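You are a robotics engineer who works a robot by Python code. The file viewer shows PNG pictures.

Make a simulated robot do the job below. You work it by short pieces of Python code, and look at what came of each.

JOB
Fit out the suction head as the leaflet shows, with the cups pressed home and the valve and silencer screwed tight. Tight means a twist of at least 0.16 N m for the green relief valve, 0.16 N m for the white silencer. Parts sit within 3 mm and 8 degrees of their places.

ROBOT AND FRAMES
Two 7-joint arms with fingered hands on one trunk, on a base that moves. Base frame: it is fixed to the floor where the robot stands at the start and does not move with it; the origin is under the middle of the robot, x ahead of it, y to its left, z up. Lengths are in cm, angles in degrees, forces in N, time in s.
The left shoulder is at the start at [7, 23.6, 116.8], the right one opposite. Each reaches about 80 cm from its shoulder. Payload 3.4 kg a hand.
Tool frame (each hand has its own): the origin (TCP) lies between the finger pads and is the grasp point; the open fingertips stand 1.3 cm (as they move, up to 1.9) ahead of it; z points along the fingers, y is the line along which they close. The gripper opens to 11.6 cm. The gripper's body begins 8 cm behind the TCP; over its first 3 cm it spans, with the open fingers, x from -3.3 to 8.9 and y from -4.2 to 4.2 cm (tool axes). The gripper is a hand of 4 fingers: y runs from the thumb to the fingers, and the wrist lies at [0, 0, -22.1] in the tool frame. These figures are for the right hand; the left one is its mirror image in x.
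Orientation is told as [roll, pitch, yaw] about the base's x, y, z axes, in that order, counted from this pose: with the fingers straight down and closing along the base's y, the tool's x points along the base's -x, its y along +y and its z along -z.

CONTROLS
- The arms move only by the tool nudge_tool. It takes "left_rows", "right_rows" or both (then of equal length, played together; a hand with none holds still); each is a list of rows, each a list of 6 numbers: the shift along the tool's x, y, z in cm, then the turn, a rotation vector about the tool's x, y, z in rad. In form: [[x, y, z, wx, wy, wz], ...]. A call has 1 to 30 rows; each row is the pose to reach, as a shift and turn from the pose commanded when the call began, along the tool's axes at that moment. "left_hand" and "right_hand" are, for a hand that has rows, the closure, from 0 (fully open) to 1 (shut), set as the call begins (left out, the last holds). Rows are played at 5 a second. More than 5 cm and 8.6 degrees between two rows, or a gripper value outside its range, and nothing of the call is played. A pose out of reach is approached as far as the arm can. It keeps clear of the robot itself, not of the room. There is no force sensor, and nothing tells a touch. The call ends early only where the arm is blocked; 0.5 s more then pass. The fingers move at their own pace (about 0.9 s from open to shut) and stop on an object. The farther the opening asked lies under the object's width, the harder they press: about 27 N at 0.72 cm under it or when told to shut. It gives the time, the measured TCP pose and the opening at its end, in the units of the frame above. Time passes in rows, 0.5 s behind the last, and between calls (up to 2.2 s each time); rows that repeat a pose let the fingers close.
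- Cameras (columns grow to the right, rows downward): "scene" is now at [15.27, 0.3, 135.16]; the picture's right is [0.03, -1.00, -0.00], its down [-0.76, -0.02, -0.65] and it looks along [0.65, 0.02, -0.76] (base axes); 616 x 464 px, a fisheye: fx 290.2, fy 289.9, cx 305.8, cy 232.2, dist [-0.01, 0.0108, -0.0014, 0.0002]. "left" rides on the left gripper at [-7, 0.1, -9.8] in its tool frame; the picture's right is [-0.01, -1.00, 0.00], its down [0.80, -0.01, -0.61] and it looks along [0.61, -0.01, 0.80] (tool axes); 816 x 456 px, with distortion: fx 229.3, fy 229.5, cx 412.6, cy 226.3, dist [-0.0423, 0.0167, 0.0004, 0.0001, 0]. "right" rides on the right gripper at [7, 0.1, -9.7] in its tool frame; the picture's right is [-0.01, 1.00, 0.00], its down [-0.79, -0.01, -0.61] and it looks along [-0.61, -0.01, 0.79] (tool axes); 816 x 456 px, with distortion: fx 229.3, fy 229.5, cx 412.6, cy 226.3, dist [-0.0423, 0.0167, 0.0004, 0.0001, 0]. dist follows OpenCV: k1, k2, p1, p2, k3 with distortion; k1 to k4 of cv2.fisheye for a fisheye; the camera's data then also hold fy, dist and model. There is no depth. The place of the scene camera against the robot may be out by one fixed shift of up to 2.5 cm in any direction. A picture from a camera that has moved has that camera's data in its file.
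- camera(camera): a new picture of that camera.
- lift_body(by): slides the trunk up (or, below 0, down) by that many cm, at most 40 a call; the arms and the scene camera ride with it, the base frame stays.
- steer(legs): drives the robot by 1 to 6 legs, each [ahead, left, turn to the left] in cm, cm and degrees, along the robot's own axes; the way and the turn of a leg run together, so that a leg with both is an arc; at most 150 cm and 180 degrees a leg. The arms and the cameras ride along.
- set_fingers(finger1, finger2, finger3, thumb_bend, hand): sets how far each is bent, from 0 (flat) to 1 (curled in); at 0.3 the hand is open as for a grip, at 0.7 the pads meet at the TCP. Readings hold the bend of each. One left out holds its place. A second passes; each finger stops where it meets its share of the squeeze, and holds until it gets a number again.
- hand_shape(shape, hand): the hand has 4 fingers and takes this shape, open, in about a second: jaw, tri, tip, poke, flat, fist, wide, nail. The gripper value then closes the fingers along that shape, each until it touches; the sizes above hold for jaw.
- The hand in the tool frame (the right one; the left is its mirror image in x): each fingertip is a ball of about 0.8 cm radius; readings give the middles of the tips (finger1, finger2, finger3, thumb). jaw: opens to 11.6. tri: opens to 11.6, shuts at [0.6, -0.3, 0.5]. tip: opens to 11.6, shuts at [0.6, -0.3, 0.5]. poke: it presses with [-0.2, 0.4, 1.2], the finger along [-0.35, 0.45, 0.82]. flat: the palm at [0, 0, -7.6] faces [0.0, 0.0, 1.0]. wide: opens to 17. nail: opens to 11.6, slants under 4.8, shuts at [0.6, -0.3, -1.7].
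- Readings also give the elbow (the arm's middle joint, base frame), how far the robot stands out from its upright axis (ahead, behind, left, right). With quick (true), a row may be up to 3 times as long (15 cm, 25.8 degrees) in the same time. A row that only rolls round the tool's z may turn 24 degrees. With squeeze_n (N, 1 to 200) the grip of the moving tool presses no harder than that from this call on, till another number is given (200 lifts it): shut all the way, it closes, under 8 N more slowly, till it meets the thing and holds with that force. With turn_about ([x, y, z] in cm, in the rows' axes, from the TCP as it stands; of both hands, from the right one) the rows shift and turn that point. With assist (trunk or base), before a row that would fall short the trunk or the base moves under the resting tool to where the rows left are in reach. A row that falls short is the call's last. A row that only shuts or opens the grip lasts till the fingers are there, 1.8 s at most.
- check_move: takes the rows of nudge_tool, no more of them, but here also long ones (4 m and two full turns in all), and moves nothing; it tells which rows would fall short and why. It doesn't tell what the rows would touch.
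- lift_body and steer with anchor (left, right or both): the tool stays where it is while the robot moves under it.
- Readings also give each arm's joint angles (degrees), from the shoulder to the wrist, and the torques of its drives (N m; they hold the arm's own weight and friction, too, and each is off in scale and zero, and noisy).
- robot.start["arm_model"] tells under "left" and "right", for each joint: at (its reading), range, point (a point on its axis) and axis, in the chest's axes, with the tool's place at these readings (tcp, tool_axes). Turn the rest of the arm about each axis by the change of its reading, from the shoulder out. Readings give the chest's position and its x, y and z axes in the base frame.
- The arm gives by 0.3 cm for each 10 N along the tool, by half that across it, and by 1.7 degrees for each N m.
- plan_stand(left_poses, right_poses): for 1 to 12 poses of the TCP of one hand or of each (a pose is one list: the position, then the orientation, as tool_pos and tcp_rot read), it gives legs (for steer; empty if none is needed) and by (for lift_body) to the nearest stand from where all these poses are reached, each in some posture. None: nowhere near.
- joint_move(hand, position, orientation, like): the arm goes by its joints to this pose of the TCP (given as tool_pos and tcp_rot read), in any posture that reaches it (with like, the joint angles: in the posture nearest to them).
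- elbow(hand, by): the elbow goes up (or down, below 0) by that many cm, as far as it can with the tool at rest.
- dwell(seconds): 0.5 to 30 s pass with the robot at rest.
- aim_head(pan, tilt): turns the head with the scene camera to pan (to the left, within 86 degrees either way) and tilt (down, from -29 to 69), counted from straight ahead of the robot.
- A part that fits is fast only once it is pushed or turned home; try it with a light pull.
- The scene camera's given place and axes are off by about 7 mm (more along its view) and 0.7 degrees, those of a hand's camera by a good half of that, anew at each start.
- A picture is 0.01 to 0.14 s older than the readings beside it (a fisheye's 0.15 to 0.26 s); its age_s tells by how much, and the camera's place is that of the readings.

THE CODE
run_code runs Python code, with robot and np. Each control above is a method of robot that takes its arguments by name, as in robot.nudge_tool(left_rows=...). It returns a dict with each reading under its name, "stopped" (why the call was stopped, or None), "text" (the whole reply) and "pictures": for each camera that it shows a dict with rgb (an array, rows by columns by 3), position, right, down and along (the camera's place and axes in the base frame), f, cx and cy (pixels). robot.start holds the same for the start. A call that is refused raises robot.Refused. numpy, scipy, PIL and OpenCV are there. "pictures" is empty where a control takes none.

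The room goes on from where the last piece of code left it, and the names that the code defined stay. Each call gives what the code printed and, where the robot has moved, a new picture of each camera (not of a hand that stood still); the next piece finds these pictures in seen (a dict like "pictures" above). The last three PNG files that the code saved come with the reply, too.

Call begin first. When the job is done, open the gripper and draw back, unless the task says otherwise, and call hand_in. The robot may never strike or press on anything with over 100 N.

Request:
begin()

```text
The code runs in /workdir/runs/start0.
t: 0.0
left_tool_pos: [46.76, 13.32, 109.31]
left_tcp_rot: [0.1, 0.1, 0.1]
left_width: 11.58
left_shape: jaw
left_bend: [0.3, 0.3, 0.3, 0.3]
left_fingertips: [[-1.88, 6.56, 0.56], [1.94, 6.65, 0.55], [1.89, -6.61, 0.5], [-1.89, -6.54, 0.55]]
left_joint angles: [90.9, 33.2, -65.1, 94.9, -86.9, 115.2, -27.4]
left_joint torques: [12.32, -0.12, 6.45, -0.29, -0.03, -0.06, -0.04]
left_elbow: [30.99, 36.34, 118.37]
right_tool_pos: [36.58, -18.78, 113.13]
right_tcp_rot: [0.1, 0.1, 0.1]
right_width: 11.61
right_shape: jaw
right_bend: [0.3, 0.3, 0.3, 0.3]
right_fingertips: [[1.89, 6.6, 0.52], [-1.95, 6.66, 0.47], [-1.92, -6.64, 0.5], [1.85, -6.62, 0.45]]
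right_joint angles: [-8.0, 146.5, 31.9, 117.3, -33.5, 76.8, 131.5]
right_joint torques: [6.11, 1.74, 3.06, -4.43, 0.0, -0.03, -0.04]
right_elbow: [12.62, -37.53, 140.05]
trunk travel left (down, up): [-67.5, 26.5]
robot x, y, heading: [0.37, -0.26, 0.1]
stands out: [56.3, 26.3, 43.8, 44.8]
chest position: [0.38, 0.11, 116.86]
chest axes: [[1.0, 0.0, -0.0025], [0.0, 1.0, 0.0001], [0.0025, -0.0001, 1.0]]
head pan, tilt: [1.8, 49.2]
at 0 s; pictures: scene, right, left
```

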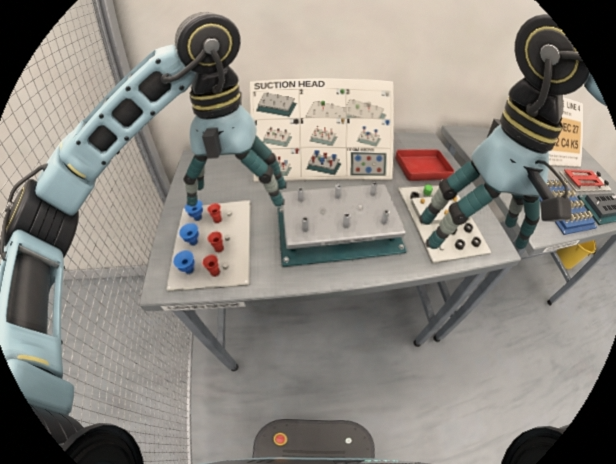

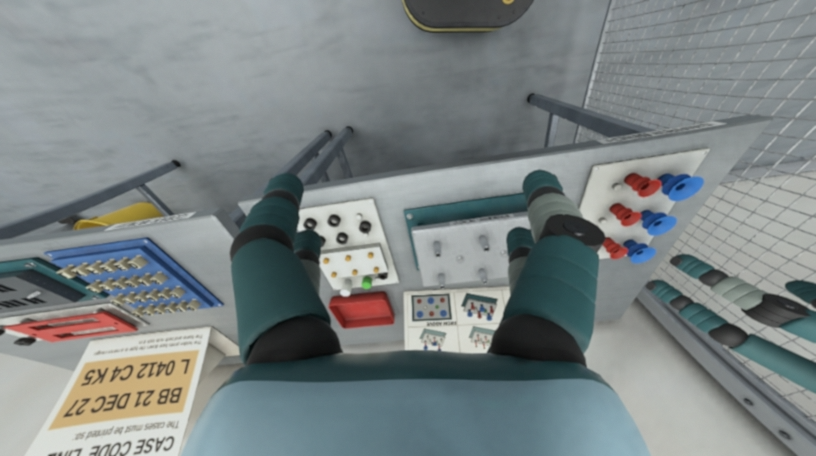

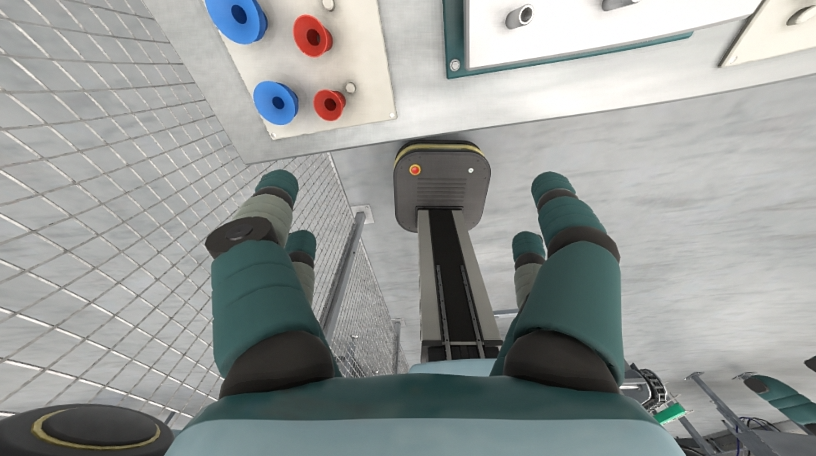

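```python
import cv2, os, json
from PIL import Image
print(robot.start.keys())
print(robot.start['arm_model'])
for k,v in robot.start['pictures'].items():
    print(k,{a:(b if a!='rgb' else b.shape) for a,b in v.items()})
def crop(pic,box,s,name):
    im=pic['rgb'] if isinstance(pic,dict) else pic
    x0,y0,x1,y1=box
    c=cv2.resize(im[y0:y1,x0:x1],None,fx=s,fy=s,interpolation=cv2.INTER_CUBIC)
    Image.fromarray(c).save(name)
crop(robot.start['pictures']['scene'],(150,60,510,320),3.5,'a.png')
print(os.listdir('.'))
print([m for m in dir(robot) if not m.startswith('_')])
```

```text
dict_keys(['stopped', 'text', 't', 'left_tool_pos', 'left_tcp_rot', 'left_width', 'left_shape', 'left_bend', 'left_fingertips', 'left_joint angles', 'left_joint torques', 'left_elbow', 'right_tool_pos', 'right_tcp_rot', 'right_width', 'right_shape', 'right_bend', 'right_fingertips', 'right_joint angles', 'right_joint torques', 'right_elbow', 'trunk travel left (down, up)', 'robot x, y, heading', 'stands out', 'chest position', 'chest axes', 'head pan, tilt', 'pictures', 'arm_model'])
{'left': {'at': [90.94, 33.23, -65.07, 94.94, -86.86, 115.22, -27.36], 'range': [[-66.0, 170.0], [-23.0, 147.0], [-147.0, 147.0], [2.0, 144.0], [-164.0, 164.0], [-115.0, 115.0], [-172.0, 172.0]], 'point': [[6.71, 16.93, 0.02], [6.71, 23.62, 0.02], [13.57, 28.12, 0.15], [30.99, 36.44, 1.69], [37.53, 30.02, 6.0], [46.09, 13.45, 14.83], [46.11, 13.44, 9.33]], 'axis': [[0.0, -1.0, 0.0001], [-0.0189, 0.0001, 0.9998], [-0.8364, -0.548, -0.0158], [0.2481, -0.3527, -0.9022], [-0.4149, 0.8029, -0.428], [0.8876, 0.4605, 0.0034], [-0.0039, 0.0003, 1.0]], 'slides': [False, False, False, False, False, False, False], 'tcp': [46.18, 13.44, -7.31], 'tool_axes': [[-1.0, -0.001, -0.0039], [-0.001, 1.0, -0.0003], [0.0039, -0.0003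, -1.0]]}, 'right': {'at': [-8.03, 146.51, 31.95, 117.28, -33.51, 76.78, 131.48], 'range': [[-66.0, 170.0], [-23.0, 147.0], [-147.0, 147.0], [2.0, 144.0], [-164.0, 164.0], [-115.0, 115.0], [-172.0, 172.0]], 'point': [[6.71, -16.9, 0.03], [6.71, -23.59, 0.03], [7.65, -28.12, 6.81], [12.37, -37.42, 23.12], [20.91, -31.98, 23.26], [35.98, -18.66, 18.62], [36.0, -18.66, 13.12]], 'axis': [[0.0, -1.0, 0.0001], [-0.9905, 0.0, 0.1372], [0.1145, -0.5517, 0.8262], [-0.4598, 0.7078, 0.5363], [0.7301, 0.6451, -0.2253], [-0.6624, 0.7491, -0.0019], [0.0039, 0.0009, -1.0]], 'slides': [False, False, False, False, False, False, False], 'tcp': [36.06, -18.64, -3.53], 'tool_axes': [[-1.0, -0.0002, -0.0039], [-0.0002, 1.0, 0.0009], [0.0039, 0.0009, -1.0]]}}
scene {'position': array([ 15.27,   0.3 , 135.16]), 'right': array([ 3.210e-02, -9.995e-01, -2.000e-04]), 'down': array([-0.7581, -0.0242, -0.6517]), 'along': array([ 0.6513,  0.0211, -0.7585]), 'f': 290.2, 'cx': 305.8, 'cy': 232.2, 'fy': 289.9, 'dist': array([-0.01  ,  0.0108, -0.0014,  0.0002]), 'model': 'fisheye', 'age_s': 0.194, 'rgb': (464, 616, 3)}
right {'position': array([ 29.41, -18.65, 122.97]), 'right': array([0.0097, 1.    , 0.0013]), 'down': array([ 0.7962, -0.0085,  0.6049]), 'along': array([ 0.6049, -0.0048, -0.7962]), 'f': 229.3, 'cx': 412.6, 'cy': 226.3, 'fy': 229.5, 'dist': array([-0.0423,  0.0167,  0.0004,  0.0001,  0.    ]), 'model': 'radial', 'age_s': 0.027, 'rgb': (456, 816, 3)}
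left {'position': array([ 53.75,  13.39, 118.89]), 'right': array([ 0.0108, -0.9999,  0.0012]), 'down': array([-0.7942, -0.0079,  0.6076]), 'along': array([-0.6076, -0.0075, -0.7942]), 'f': 229.3, 'cx': 412.6, 'cy': 226.3, 'fy': 229.5, 'dist': array([-0.0423,  0.0167,  0.0004,  0.0001,  0.    ]), 'model': 'radial', 'age_s': 0.052, 'rgb': (456, 816, 3)}
['now.json', '.link', '.new', 'a.png', '.mark', '.shown', 'printed.txt', 'pics']
['Refused', 'start']
at 0 s; pictures: a.png
```

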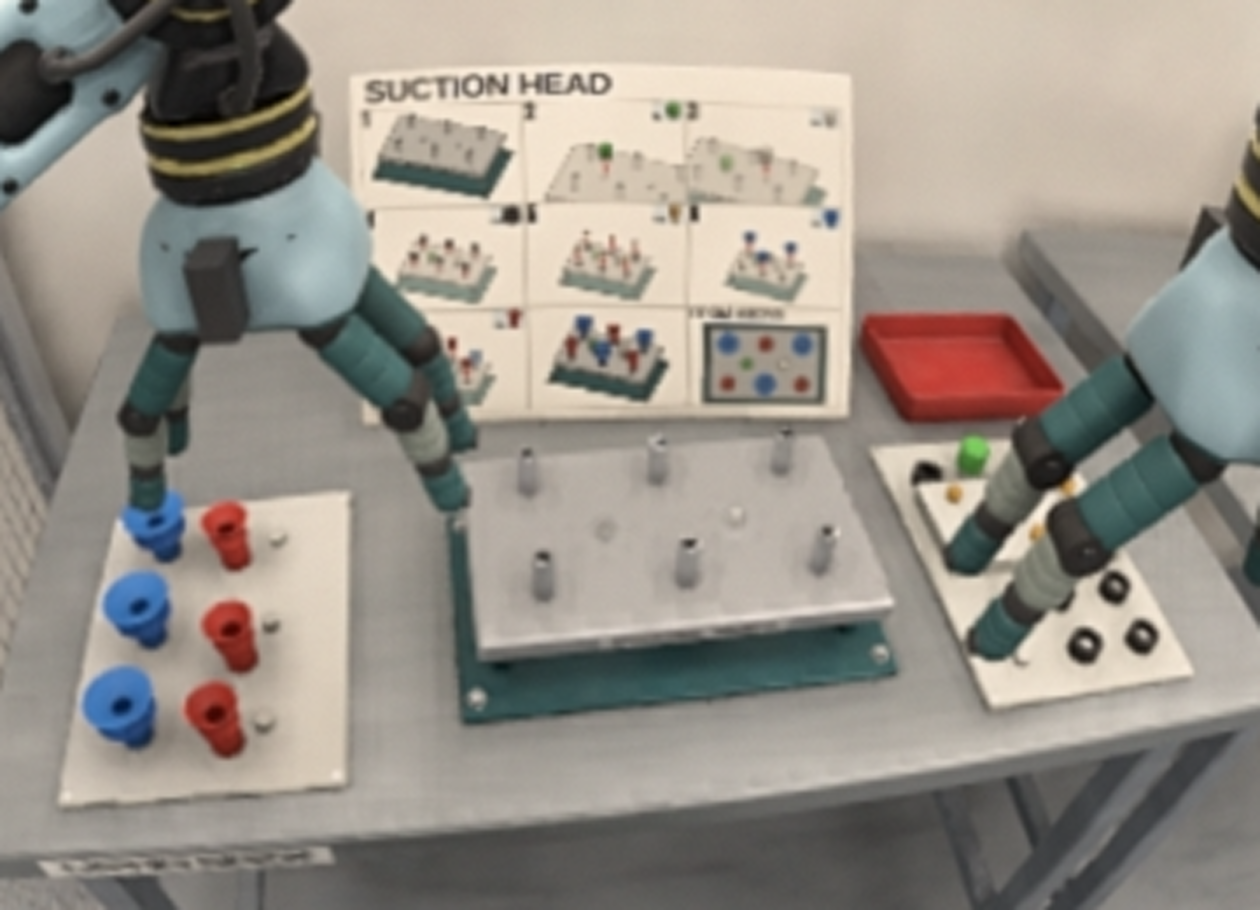

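```python
lib = r'''
import numpy as np, cv2
from PIL import Image
from scipy.spatial.transform import Rotation as Rot
np.set_printoptions(precision=2, suppress=True, linewidth=160)
R0=np.diag([-1.,1,-1])
def rpy2R(r): return Rot.from_euler('xyz',r,degrees=True).as_matrix()@R0
def R2rpy(R): return Rot.from_matrix(R@R0.T).as_euler('xyz',degrees=True)
def camK(p): return np.array([[p['f'],0,p['cx']],[0,p['fy'],p['cy']],[0,0,1.]])
def camR(p):
    M=np.array([p['right'],p['down'],p['along']],float).T
    u,s,vt=np.linalg.svd(M); return u@vt
def ray(p,uv):
    uv=np.array(uv,float).reshape(-1,1,2)
    if p['model']=='fisheye':
        n=cv2.fisheye.undistortPoints(uv,camK(p),np.array(p['dist'],float))
    else:
        n=cv2.undistortPointsIter(uv,camK(p),np.array(p['dist'],float),None,None,(3,100,1e-9))
    n=n.reshape(-1,2); d=np.c_[n,np.ones(len(n))]@camR(p).T
    d/=np.linalg.norm(d,axis=1)[:,None]
    return d[0] if len(d)==1 else d
def proj(p,X):
    X=np.array(X,float).reshape(-1,3); c=(X-p['position'])@camR(p)
    if p['model']=='fisheye':
        r=np.hypot(c[:,0],c[:,1]); th=np.arctan2(r,c[:,2]); k=p['dist']
        td=th*(1+k[0]*th**2+k[1]*th**4+k[2]*th**6+k[3]*th**8)
        uv=np.c_[p['f']*td*c[:,0]/(r+1e-12)+p['cx'],p['fy']*td*c[:,1]/(r+1e-12)+p['cy']]
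    else:
        x=c[:,0]/c[:,2];y=c[:,1]/c[:,2];k1,k2,p1,p2,k3=p['dist'];r2=x*x+y*y
        g=1+k1*r2+k2*r2**2+k3*r2**3
        uv=np.c_[p['f']*(x*g+2*p1*x*y+p2*(r2+2*x*x))+p['cx'],p['fy']*(y*g+p1*(r2+2*y*y)+2*p2*x*y)+p['cy']]
    return uv[0] if len(uv)==1 else uv
def onz(p,uv,z):
    d=np.atleast_2d(ray(p,uv)); X=p['position']+d*((z-p['position'][2])/d[:,2])[:,None]
    return X[0] if len(X)==1 else X
def tri(obs):
    A=np.zeros((3,3));b=np.zeros(3)
    for p,uv in obs:
        d=ray(p,uv);M=np.eye(3)-np.outer(d,d);A+=M;b+=M@p['position']
    X=np.linalg.solve(A,b)
    return X,[float(np.round(np.linalg.norm(proj(p,X)-np.array(uv)),1)) for p,uv in obs]
def crop(pic,box,s,name=None,grid=0,marks=None):
    im=pic['rgb'] if isinstance(pic,dict) else pic
    x0,y0,x1,y1=[int(v) for v in box]
    x0=max(x0,0);y0=max(y0,0)
    c=cv2.resize(im[y0:y1,x0:x1],None,fx=s,fy=s,interpolation=cv2.INTER_CUBIC).copy()
    if grid:
        for x in range((x0//grid+1)*grid,x1,grid):
            X=int((x-x0+.5)*s); cv2.line(c,(X,0),(X,8),(255,0,0),1); cv2.putText(c,str(x),(X-12,20),0,0.4,(255,0,0),1)
            for y in range((y0//grid+1)*grid,y1,grid):
                Y=int((y-y0+.5)*s); cv2.circle(c,(X,Y),1,(255,0,255),-1)
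        for y in range((y0//grid+1)*grid,y1,grid):
            Y=int((y-y0+.5)*s); cv2.line(c,(0,Y),(8,Y),(255,0,0),1); cv2.putText(c,str(y),(10,Y+4),0,0.4,(255,0,0),1)
    if marks is not None:
        for u,v in np.array(marks).reshape(-1,2):
            cv2.circle(c,(int(round((u-x0+.5)*s-.5)),int(round((v-y0+.5)*s-.5))),2,(0,255,0),-1)
    if name: Image.fromarray(c).save(name)
    return c
'''
open('lib.py','w').write(lib); exec(lib)
P=robot.start['pictures']
print(tri([(P['scene'],(211.5,263)),(P['left'],(329,104)),(P['right'],(645,187))]))
print(tri([(P['scene'],(184.5,261)),(P['left'],(277,103)),(P['right'],(684,187))]))
print(tri([(P['scene'],(286,259.5)),(P['left'],(455,66)),(P['right'],(409,216))]))
print(tri([(P['scene'],(286,259.5)),(P['left'],(455,66))]))
print(tri([(P['scene'],(401,246.5)),(P['right'],(409,216))]))
print(tri([(P['scene'],(428,189)),(P['right'],(367,284))]))
print(tri([(P['scene'],(385,174)),(P['right'],(412,295))]))
print(tri([(P['scene'],(351,175)),(P['right'],(455,294))]))
```

```text
(array([48.48, 22.83, 86.4 ]), [6.8, 9.1, 2.8])
(array([48.49, 29.23, 86.78]), [6.9, 10.4, 4.1])
(array([52.96, -2.01, 84.21]), [36.4, 79.7, 89.9])
(array([52.79,  6.78, 81.37]), [3.6, 6.4])
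(array([ 54.47, -19.63,  86.  ]), [1.8, 2.1])
(array([ 69.23, -28.91,  90.7 ]), [1.2, 1.4])
(array([ 77.25, -19.21,  88.1 ]), [0.1, 0.1])
(array([73.44, -9.27, 90.42]), [1.0, 1.2])
at 0 s; pictures: none, as the robot has not moved
```

```python
lib2 = r'''
from scipy.spatial.transform import Slerp
S={}
PICS=[]
def upd(r):
    for k,v in r.items():
        if k not in('pictures',): S[k]=v
    if r.get('stopped'): print('STOPPED:',r['stopped'])
    return r
def pose(h): return np.array(S[h+'_tool_pos'],float), rpy2R(S[h+'_tcp_rot'])
def mkrows(p0,Ra,p1,Rb,step=3.0,astep=7.0,nmin=1):
    rv=Rot.from_matrix(Ra.T@Rb).as_rotvec(); d=Ra.T@(np.array(p1,float)-p0)
    n=max(nmin,int(np.ceil(np.linalg.norm(d)/step)),int(np.ceil(np.degrees(np.linalg.norm(rv))/astep)))
    return [list(map(float,np.r_[d*i/n,rv*i/n])) for i in range(1,n+1)]
def asR(r,Rc):
    if r is None: return Rc
    r=np.array(r,float)
    return r if r.shape==(3,3) else rpy2R(r)
def chk(h,p,r=None):
    p0,Ra=pose(h); rows=mkrows(p0,Ra,p,asR(r,Ra),4.5,8)
    if len(rows)>30: rows=mkrows(p0,Ra,p,asR(r,Ra),1e3,1e3,30)
    o=robot.check_move(**{h+'_rows':rows}); print(o['text']); return o
def go(h,p=None,r=None,step=3.0,astep=7.0,grip=None,hold=0,show=True,**kw):
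    p0,Ra=pose(h); Rb=asR(r,Ra)
    if p is None: p=p0
    while True:
        p0,Ra=pose(h)
        rows=mkrows(p0,Ra,p,Rb,step,astep)
        more=len(rows)+hold>30
        rows=rows[:25] if more else rows+[rows[-1]]*hold
        a={h+'_rows':rows}; a.update(kw)
        if grip is not None: a[h+'_hand']=grip
        o=upd(robot.nudge_tool(**a))
        if not more or o.get('stopped'): break
    if show: st(h)
    return o
def st(h):
    print(h,'t',S['t'],'pos',S[h+'_tool_pos'],'rot',S[h+'_tcp_rot'],'w',S[h+'_width'],'q',S[h+'_joint angles'])
def snap(c):
    o=robot.camera(camera=c); upd(o); p=o['pictures'][c]; p=dict(p); p['cam']=c
    p['S']=dict(S); p['id']=len(PICS); PICS.append(p); return p
'''
open('lib2.py','w').write(lib2); exec(lib2)
upd(robot.start)
chk('left',[60,0,104],[0,-65,0])
print(robot.plan_stand(left_poses=[[66,-16,88,0,0,0],[66,5,88,0,0,0],[50,29,86,0,0,0]], right_poses=[[66,-16,88,0,0,0],[66,5,88,0,0,0],[68,-35,86,0,0,0]]))
```

```text
every row is in reach
left fingertips at the last pose, as now bent (base frame): [[61.1, 6.7, 105.6], [59.5, 6.7, 102.1], [59.5, -6.5, 102.2], [61.1, -6.5, 105.6]]
{'stopped': None, 'text': 'legs: [[30.0, -7.5, 0.0]]\nby: 10.0', 'legs': [[30.0, -7.5, 0.0]], 'by': 10.0, 'pictures': {}}
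at 0 s; pictures: scene
```

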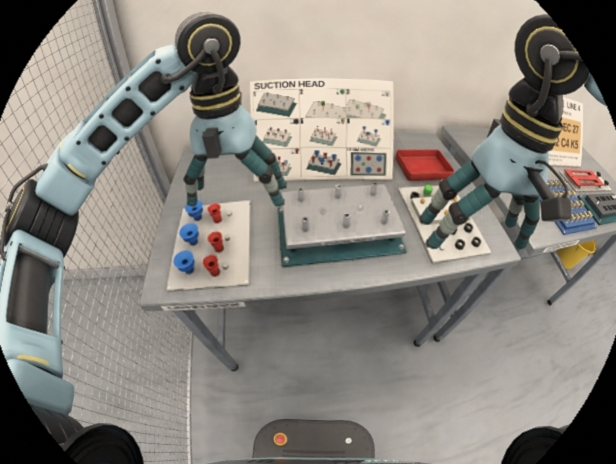

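```python
S0=snap('scene'); L0=snap('left'); Rr0=snap('right')
go('left',[60,0,104],[0,-65,0])
L1=snap('left')
crop(L1,(200,0,620,300),3,'a.png');
```

```text
left t 2.8 pos [59.96, 0.03, 103.84] rot [-0.1, -64.9, 0.1] w 11.58 q [89.5, 19.2, -95.3, 103.7, -157.2, 82.7, 2.5]
at 3 s; pictures: scene, left, a.png
```

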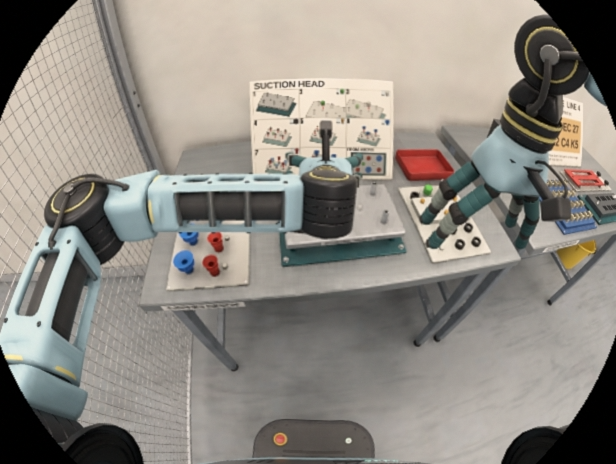

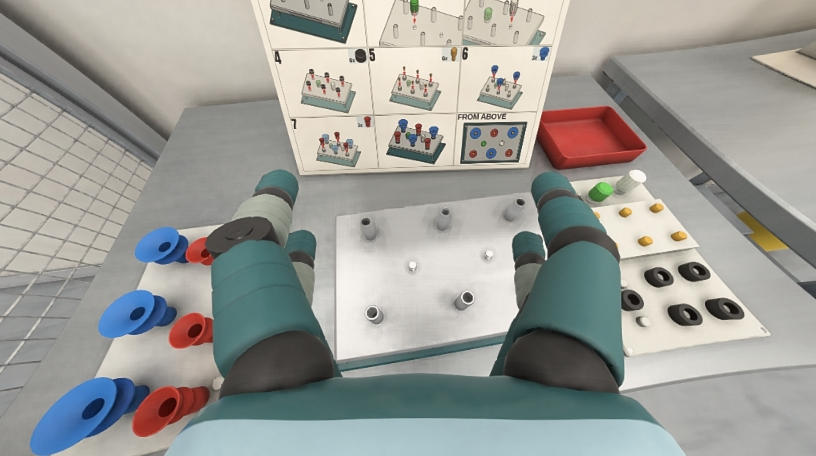

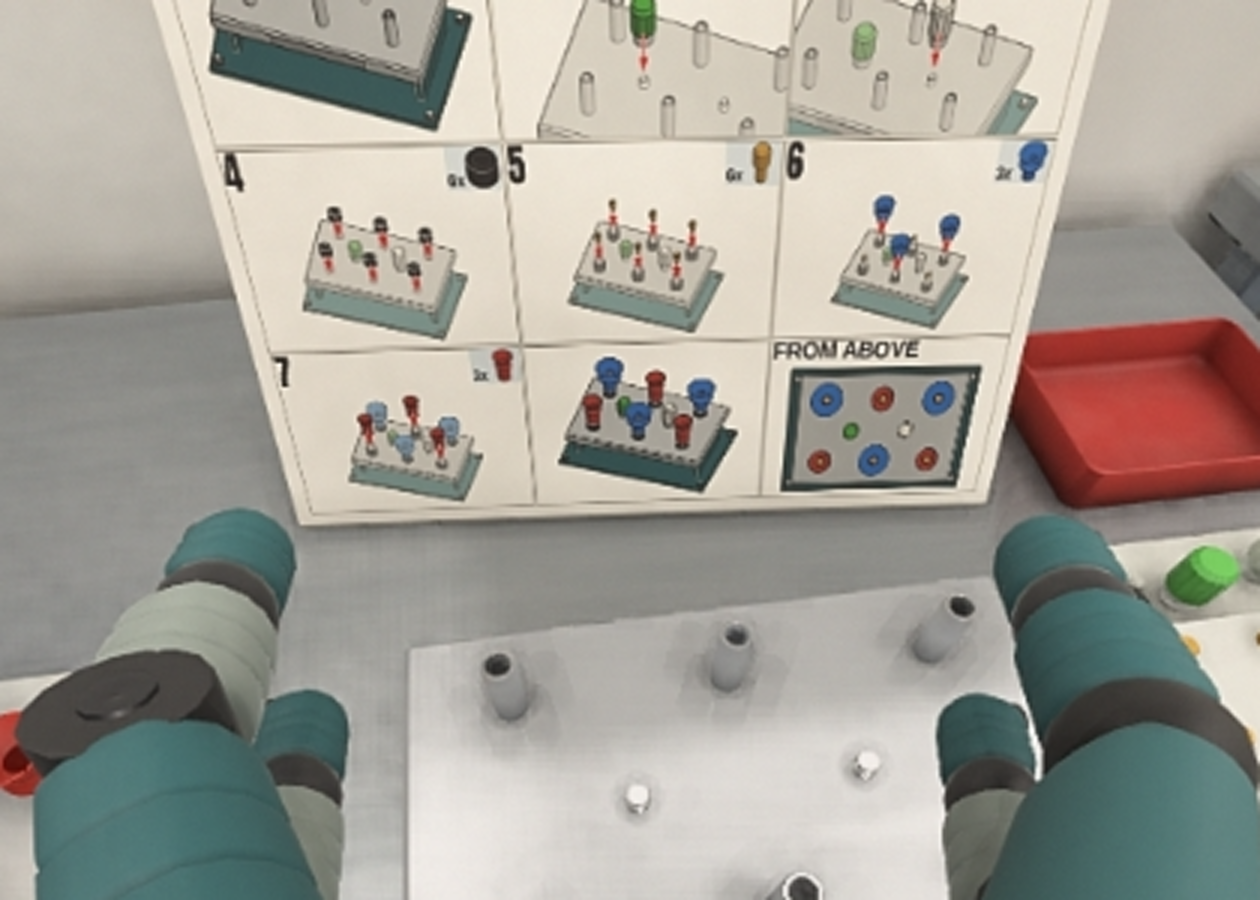

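```python
crop(S0,(230,60,430,200),6,'a.png',grid=20);
go('left',[62,-3,112],[0,-85,0])
L2=snap('left')
crop(L2,(200,0,620,300),3,'b.png',grid=20);
```

```text
left t 4.6 pos [61.79, -2.99, 112.28] rot [0.6, -85.0, -0.7] w 11.58 q [107.5, 9.1, -111.5, 98.8, -162.5, 82.4, 19.9]
at 5 s; pictures: scene, left, a.png, b.png
```

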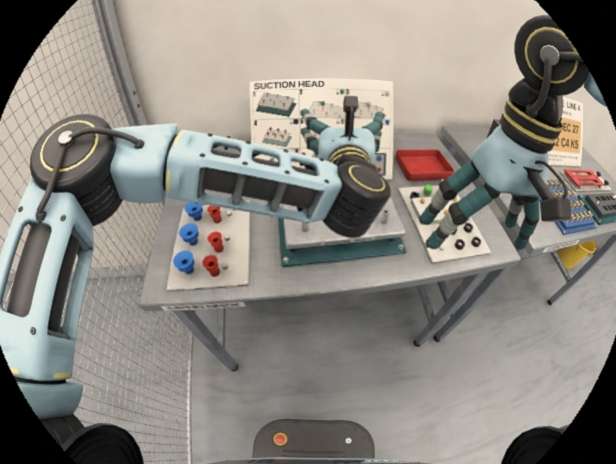

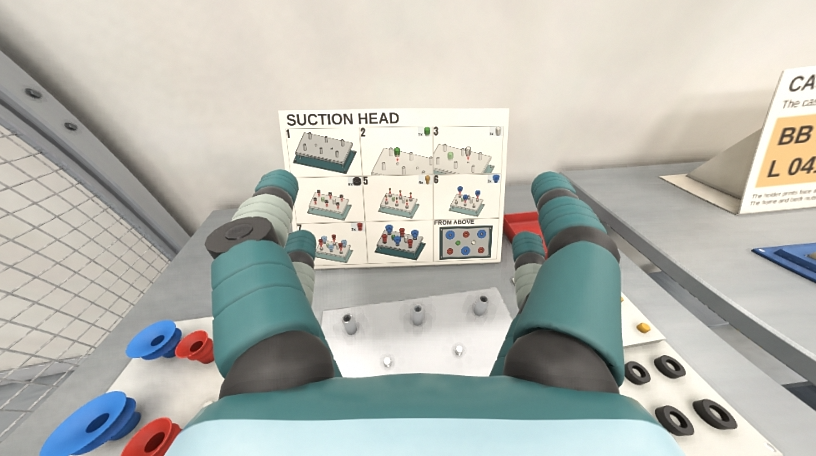

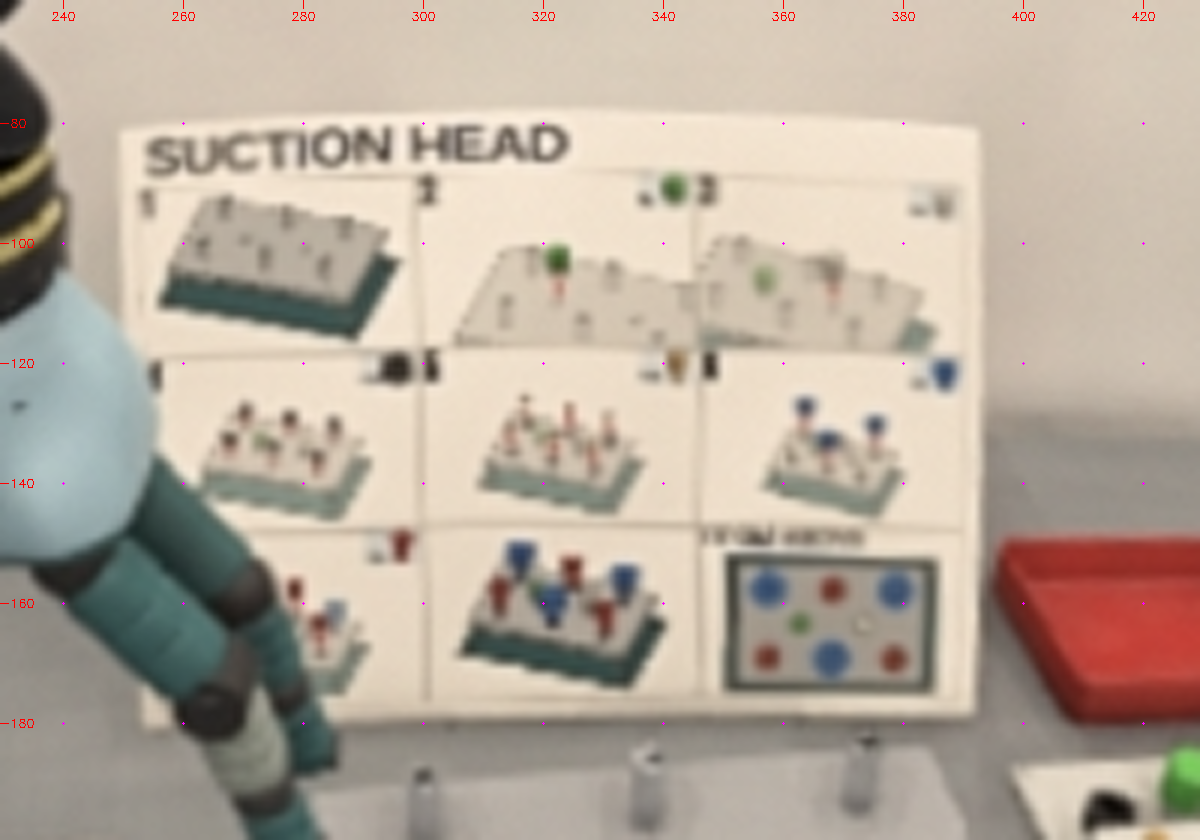

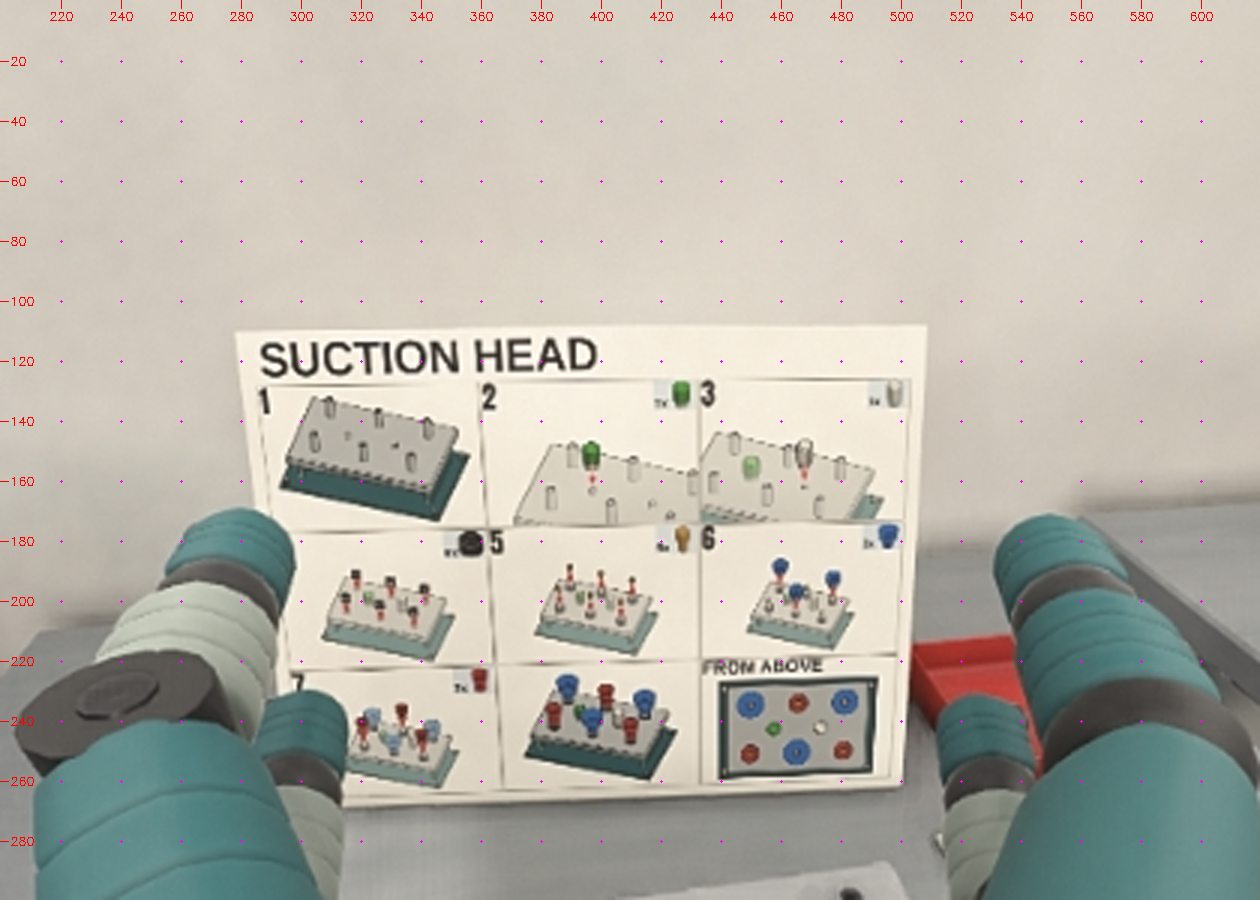

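```python
print('BR',tri([(L1,(529,167)),(L2,(499.5,261.5)),(S0,(392,178.5))]))
print('BR',tri([(L1,(529,167)),(L2,(499.5,261.5))]))
print('TL',tri([(L2,(278,110)),(S0,(249.5,81))]))
print('TR',tri([(L2,(508.5,108)),(S0,(392.5,81))]))
print('c6',tri([(L1,(543.5,53)),(L2,(495.5,178))]))
print('c4',tri([(L1,(360,55.5)),(L2,(356,181))]))
print('stem tops')
for a,b in [((365.5,221),(348,316)),((445,212),(418,307)),((520,202),(483,298))]:
    print(tri([(L1,a),(L2,b)]))
print('studs')
for a,b in [((412,266),(387,362)),((489,255),(459,350))]:
    print(tri([(L1,a),(L2,b)]))
print(tri([(L1,(373,313)),(L0,(527,14))]))
print(L1['position'],L2['position'])
```

```text
BR (array([ 86.19, -23.99,  79.14]), [0.4, 3.3, 2.5])
BR (array([ 82.6 , -21.25,  83.03]), [0.1, 0.1])
TL (array([ 89.56,  17.46, 109.68]), [2.1, 1.1])
TR (array([105.62, -24.12, 105.77]), [3.0, 2.0])
c6 (array([ 92.28, -19.48,  96.97]), [0.4, 0.3])
c4 (array([90.14,  7.54, 97.3 ]), [0.3, 0.2])
stem tops
(array([67.69,  5.83, 89.27]), [0.4, 0.4])
(array([68.51, -3.99, 90.32]), [0.1, 0.1])
(array([ 69.16, -12.92,  91.65]), [0.1, 0.1])
studs
(array([62.33,  0.01, 87.88]), [0.6, 0.6])
(array([63.52, -9.23, 88.58]), [0.4, 0.4])
(array([56.59,  3.55, 92.54]), [1.3, 1.8])
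[ 53.88   0.15 114.4 ] [ 52.55  -3.03 119.97]
at 5 s; pictures: none, as the robot has not moved
```

```python
go('left',[52,3,112],[0,-80,0])
o=upd(robot.lift_body(by=6)); 
o=upd(robot.steer(legs=[[22,-4,0]])); print(o['text'])
o=upd(robot.aim_head(pan=0,tilt=62))
```

```text
left t 5.9 pos [51.96, 3.12, 111.83] rot [-0.9, -80.4, 0.7] w 11.58 q [119.9, 19.9, -115.9, 127.4, -152.9, 92.0, 28.6]
t: 9.5
left_tool_pos: [73.8, -0.53, 117.79]
left_tcp_rot: [-0.4, -80.1, 0.8]
left_width: 11.58
left_shape: jaw
left_bend: [0.3, 0.3, 0.3, 0.3]
left_fingertips: [[-1.88, 6.56, 0.56], [1.94, 6.65, 0.55], [1.89, -6.61, 0.5], [-1.89, -6.54, 0.55]]
left_joint angles: [120.7, 19.4, -116.3, 127.4, -152.1, 91.8, 29.2]
left_joint torques: [10.7, 1.94, 5.26, -2.24, -0.73, 0.45, 0.02]
left_elbow: [51.9, 26.48, 135.34]
right_tool_pos: [58.65, -22.4, 119.05]
right_tcp_rot: [0.1, 0.2, 0.1]
right_width: 11.61
right_shape: jaw
right_bend: [0.3, 0.3, 0.3, 0.3]
right_fingertips: [[1.89, 6.6, 0.52], [-1.95, 6.66, 0.47], [-1.92, -6.64, 0.5], [1.85, -6.62, 0.45]]
right_joint angles: [-8.2, 146.5, 32.0, 117.1, -33.5, 76.9, 131.4]
right_joint torques: [6.51, 1.35, 3.17, -4.19, 0.04, 0.01, 0.01]
right_elbow: [34.72, -41.24, 145.96]
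trunk travel left (down, up): [-73.4, 20.6]
robot x, y, heading: [21.69, -3.77, 0.4]
stands out: [54.1, 26.3, 37.1, 44.9]
chest position: [22.08, -4.0, 122.79]
chest axes: [[1.0, 0.004, -0.0034], [-0.004, 1.0, 0.0007], [0.0034, -0.0007, 1.0]]
head pan, tilt: [1.8, 49.2]
at 11 s; pictures: scene, right, left
```

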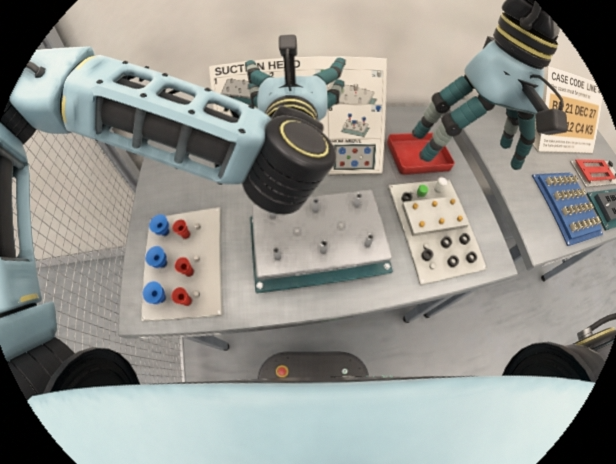

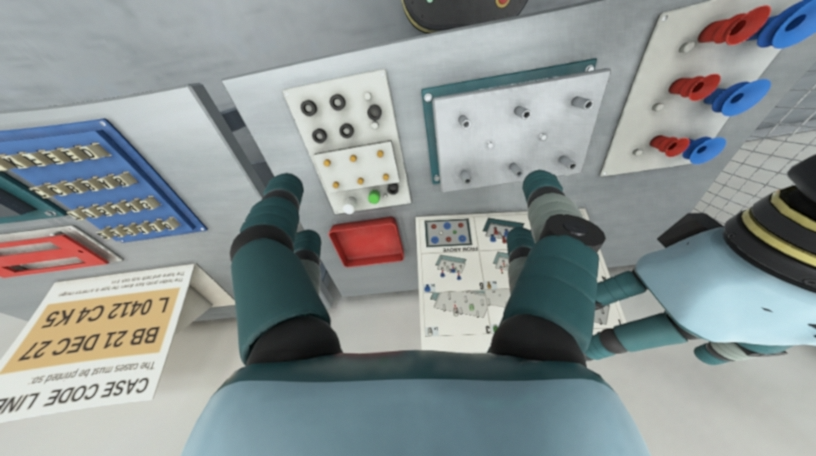

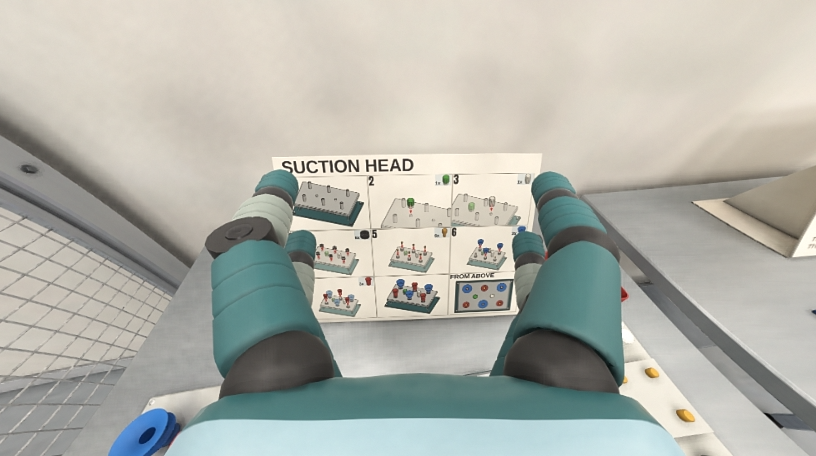

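```python
L3=snap('left'); S1=snap('scene'); Rr1=snap('right')
print(tri([(L3,(446,179)),(L2,(427,131))]), tri([(L3,(521,230)),(L2,(495.5,178)),(L1,(543.5,53))]),tri([(L3,(364,235)),(L2,(356,181)),(L1,(360,55.5))]))
go('left',[81,-5,101],[0,-80,0])
L4=snap('left')
crop(L4,(180,0,660,260),3,'a.png');
```

```text
(array([ 95.78,  -5.8 , 104.67]), [0.2, 0.2]) (array([ 91.8 , -19.29,  97.22]), [0.4, 0.2, 0.7]) (array([90.05,  7.5 , 97.34]), [0.3, 0.1, 0.4])
left t 12.6 pos [80.84, -5.32, 101.06] rot [0.0, -80.0, 0.2] w 11.58 q [100.7, -2.4, -133.8, 95.6, -163.6, 82.9, 44.1]
at 13 s; pictures: scene, left, a.png
```

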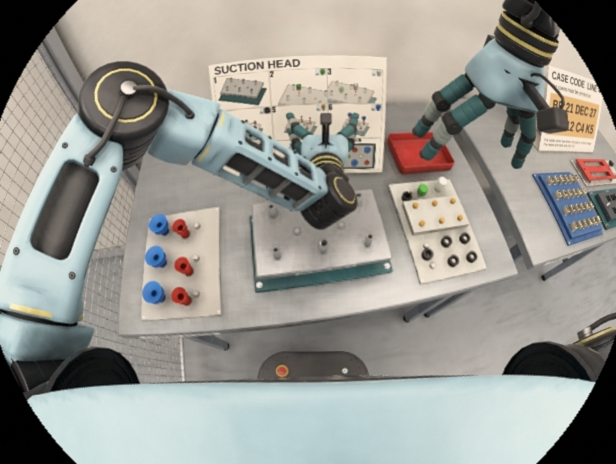

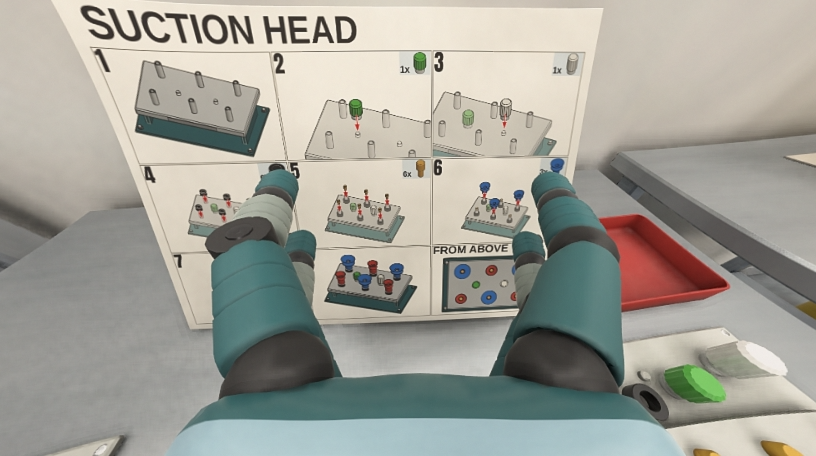

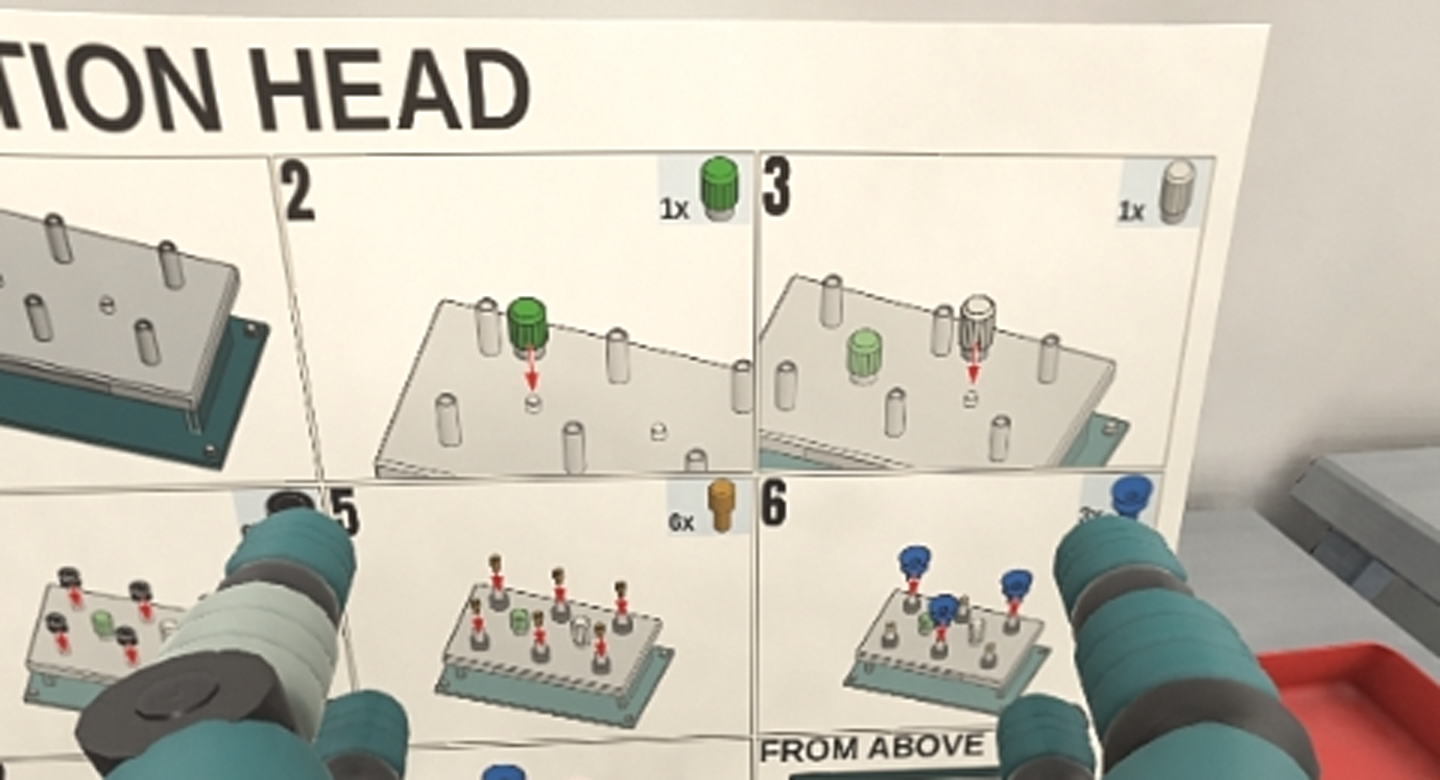

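```python
go('left',[78,3,100],[0,-62,0])
L5=snap('left')
crop(L5,(200,0,680,240),3,'a.png');
go('left',[66,-5,103],[0,-50,0])
L6=snap('left')
```

```text
left t 13.8 pos [77.99, 3.29, 99.92] rot [0.0, -61.9, -0.4] w 11.58 q [111.4, 16.7, -135.0, 114.8, -155.0, 69.3, 38.3]
left t 15.4 pos [66.22, -5.05, 102.93] rot [0.2, -50.3, 0.1] w 11.58 q [114.9, 6.3, -117.0, 123.2, -127.7, 81.7, 35.8]
at 15 s; pictures: scene, left, a.png
```

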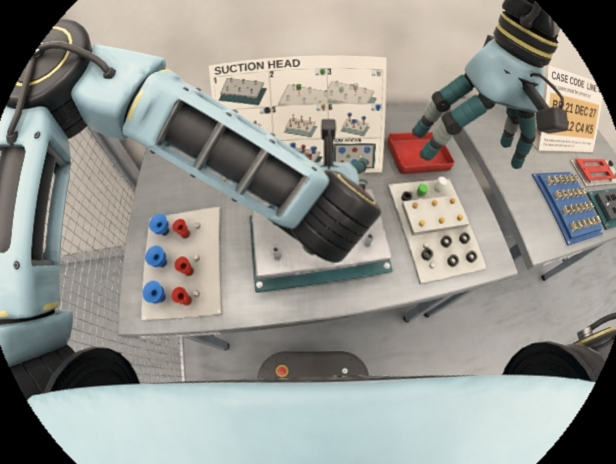

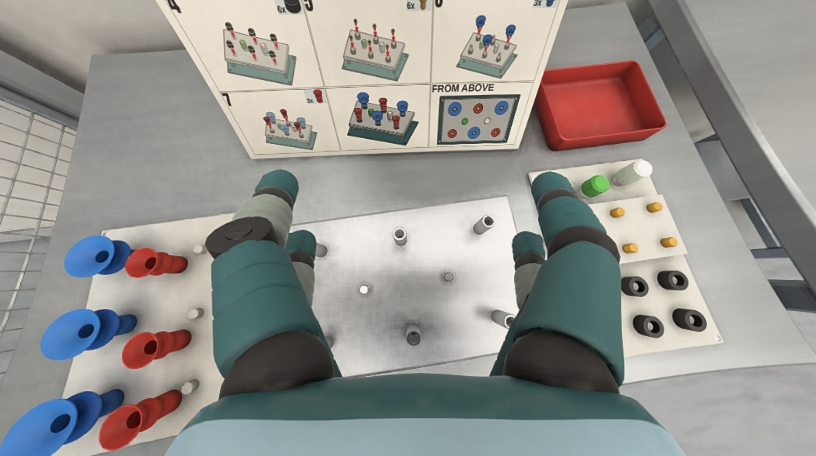

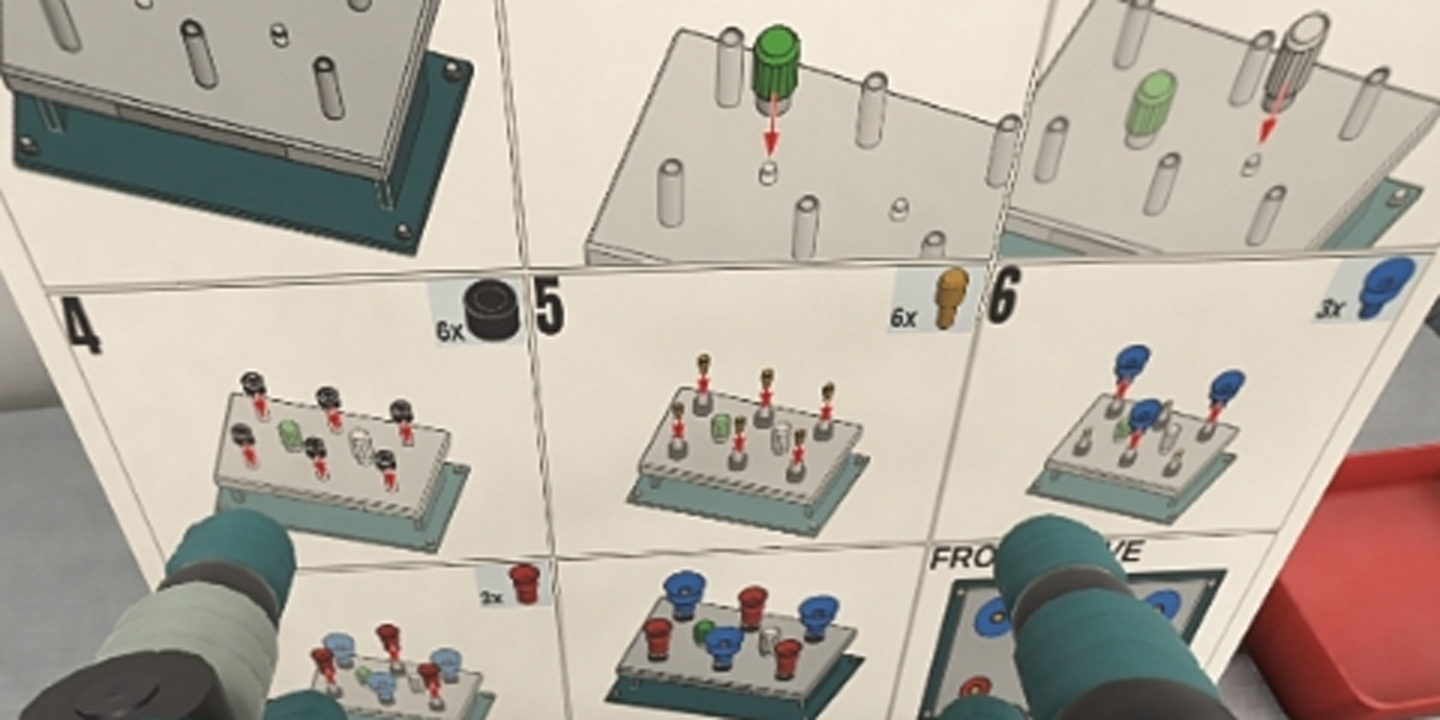

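```python
chk('right',[52,-50,120],[0,0,0])
go('right',[52,-50,120],[0,0,0])
chk('left',[63,-25,100],[0,-48,-35])
```

```text
every row is in reach
right fingertips at the last pose, as now bent (base frame): [[50.0, -43.3, 119.6], [53.8, -43.3, 119.6], [53.8, -56.5, 119.6], [50.0, -56.5, 119.6]]
right t 18.0 pos [51.95, -50.25, 119.82] rot [0.3, 0.1, 0.3] w 11.61 q [39.6, 122.5, -21.7, 110.6, -58.4, 100.6, 96.4]
every row is in reach
left fingertips at the last pose, as now bent (base frame): [[68.1, -20.5, 101.1], [66.0, -19.1, 98.3], [58.4, -29.9, 98.4], [60.5, -31.3, 101.2]]
at 18 s; pictures: scene, right
```

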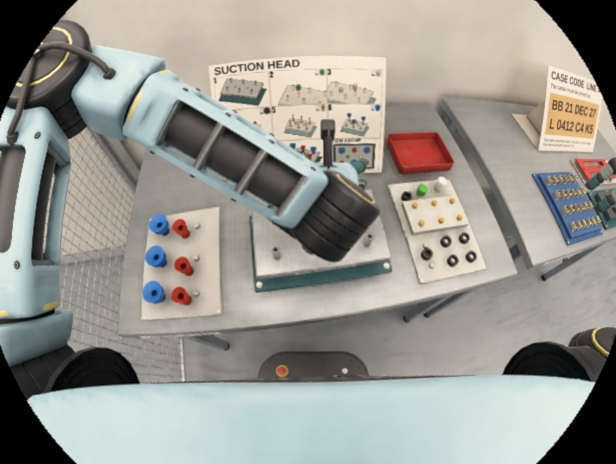

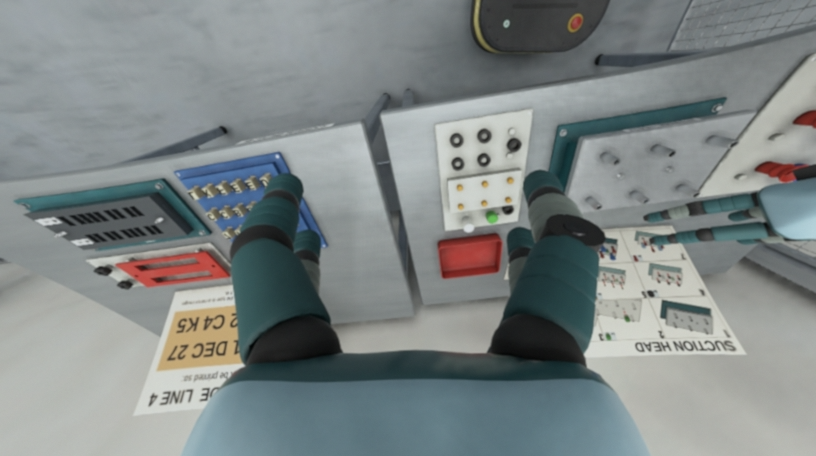

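```python
go('left',[63,-25,99],[0,-48,-35])
L7=snap('left'); crop(L7,(200,0,620,330),3,'a.png',grid=20);
go('left',[58,-27,97],[0,-30,-50])
L8=snap('left'); crop(L8,(200,0,620,330),3,'b.png',grid=20);
go('left',[67,-22,96],[0,-60,-70])
L9=snap('left'); crop(L9,(200,0,620,330),3,'c.png',grid=20);
```

```text
left t 20.1 pos [63.0, -25.03, 99.37] rot [-0.2, -48.0, -34.9] w 11.58 q [106.4, -13.7, -115.0, 99.4, -134.2, 56.6, 12.9]
left t 21.3 pos [58.04, -27.11, 96.88] rot [-0.2, -30.1, -50.2] w 11.58 q [103.5, -16.5, -110.7, 90.8, -107.0, 50.2, -21.7]
left t 23.1 pos [67.09, -21.88, 95.86] rot [0.4, -59.6, -70.1] w 11.58 q [84.7, 13.9, -112.1, 97.7, -157.4, 16.9, -24.4]
at 23 s; pictures: scene, left, a.png, b.png, c.png
```

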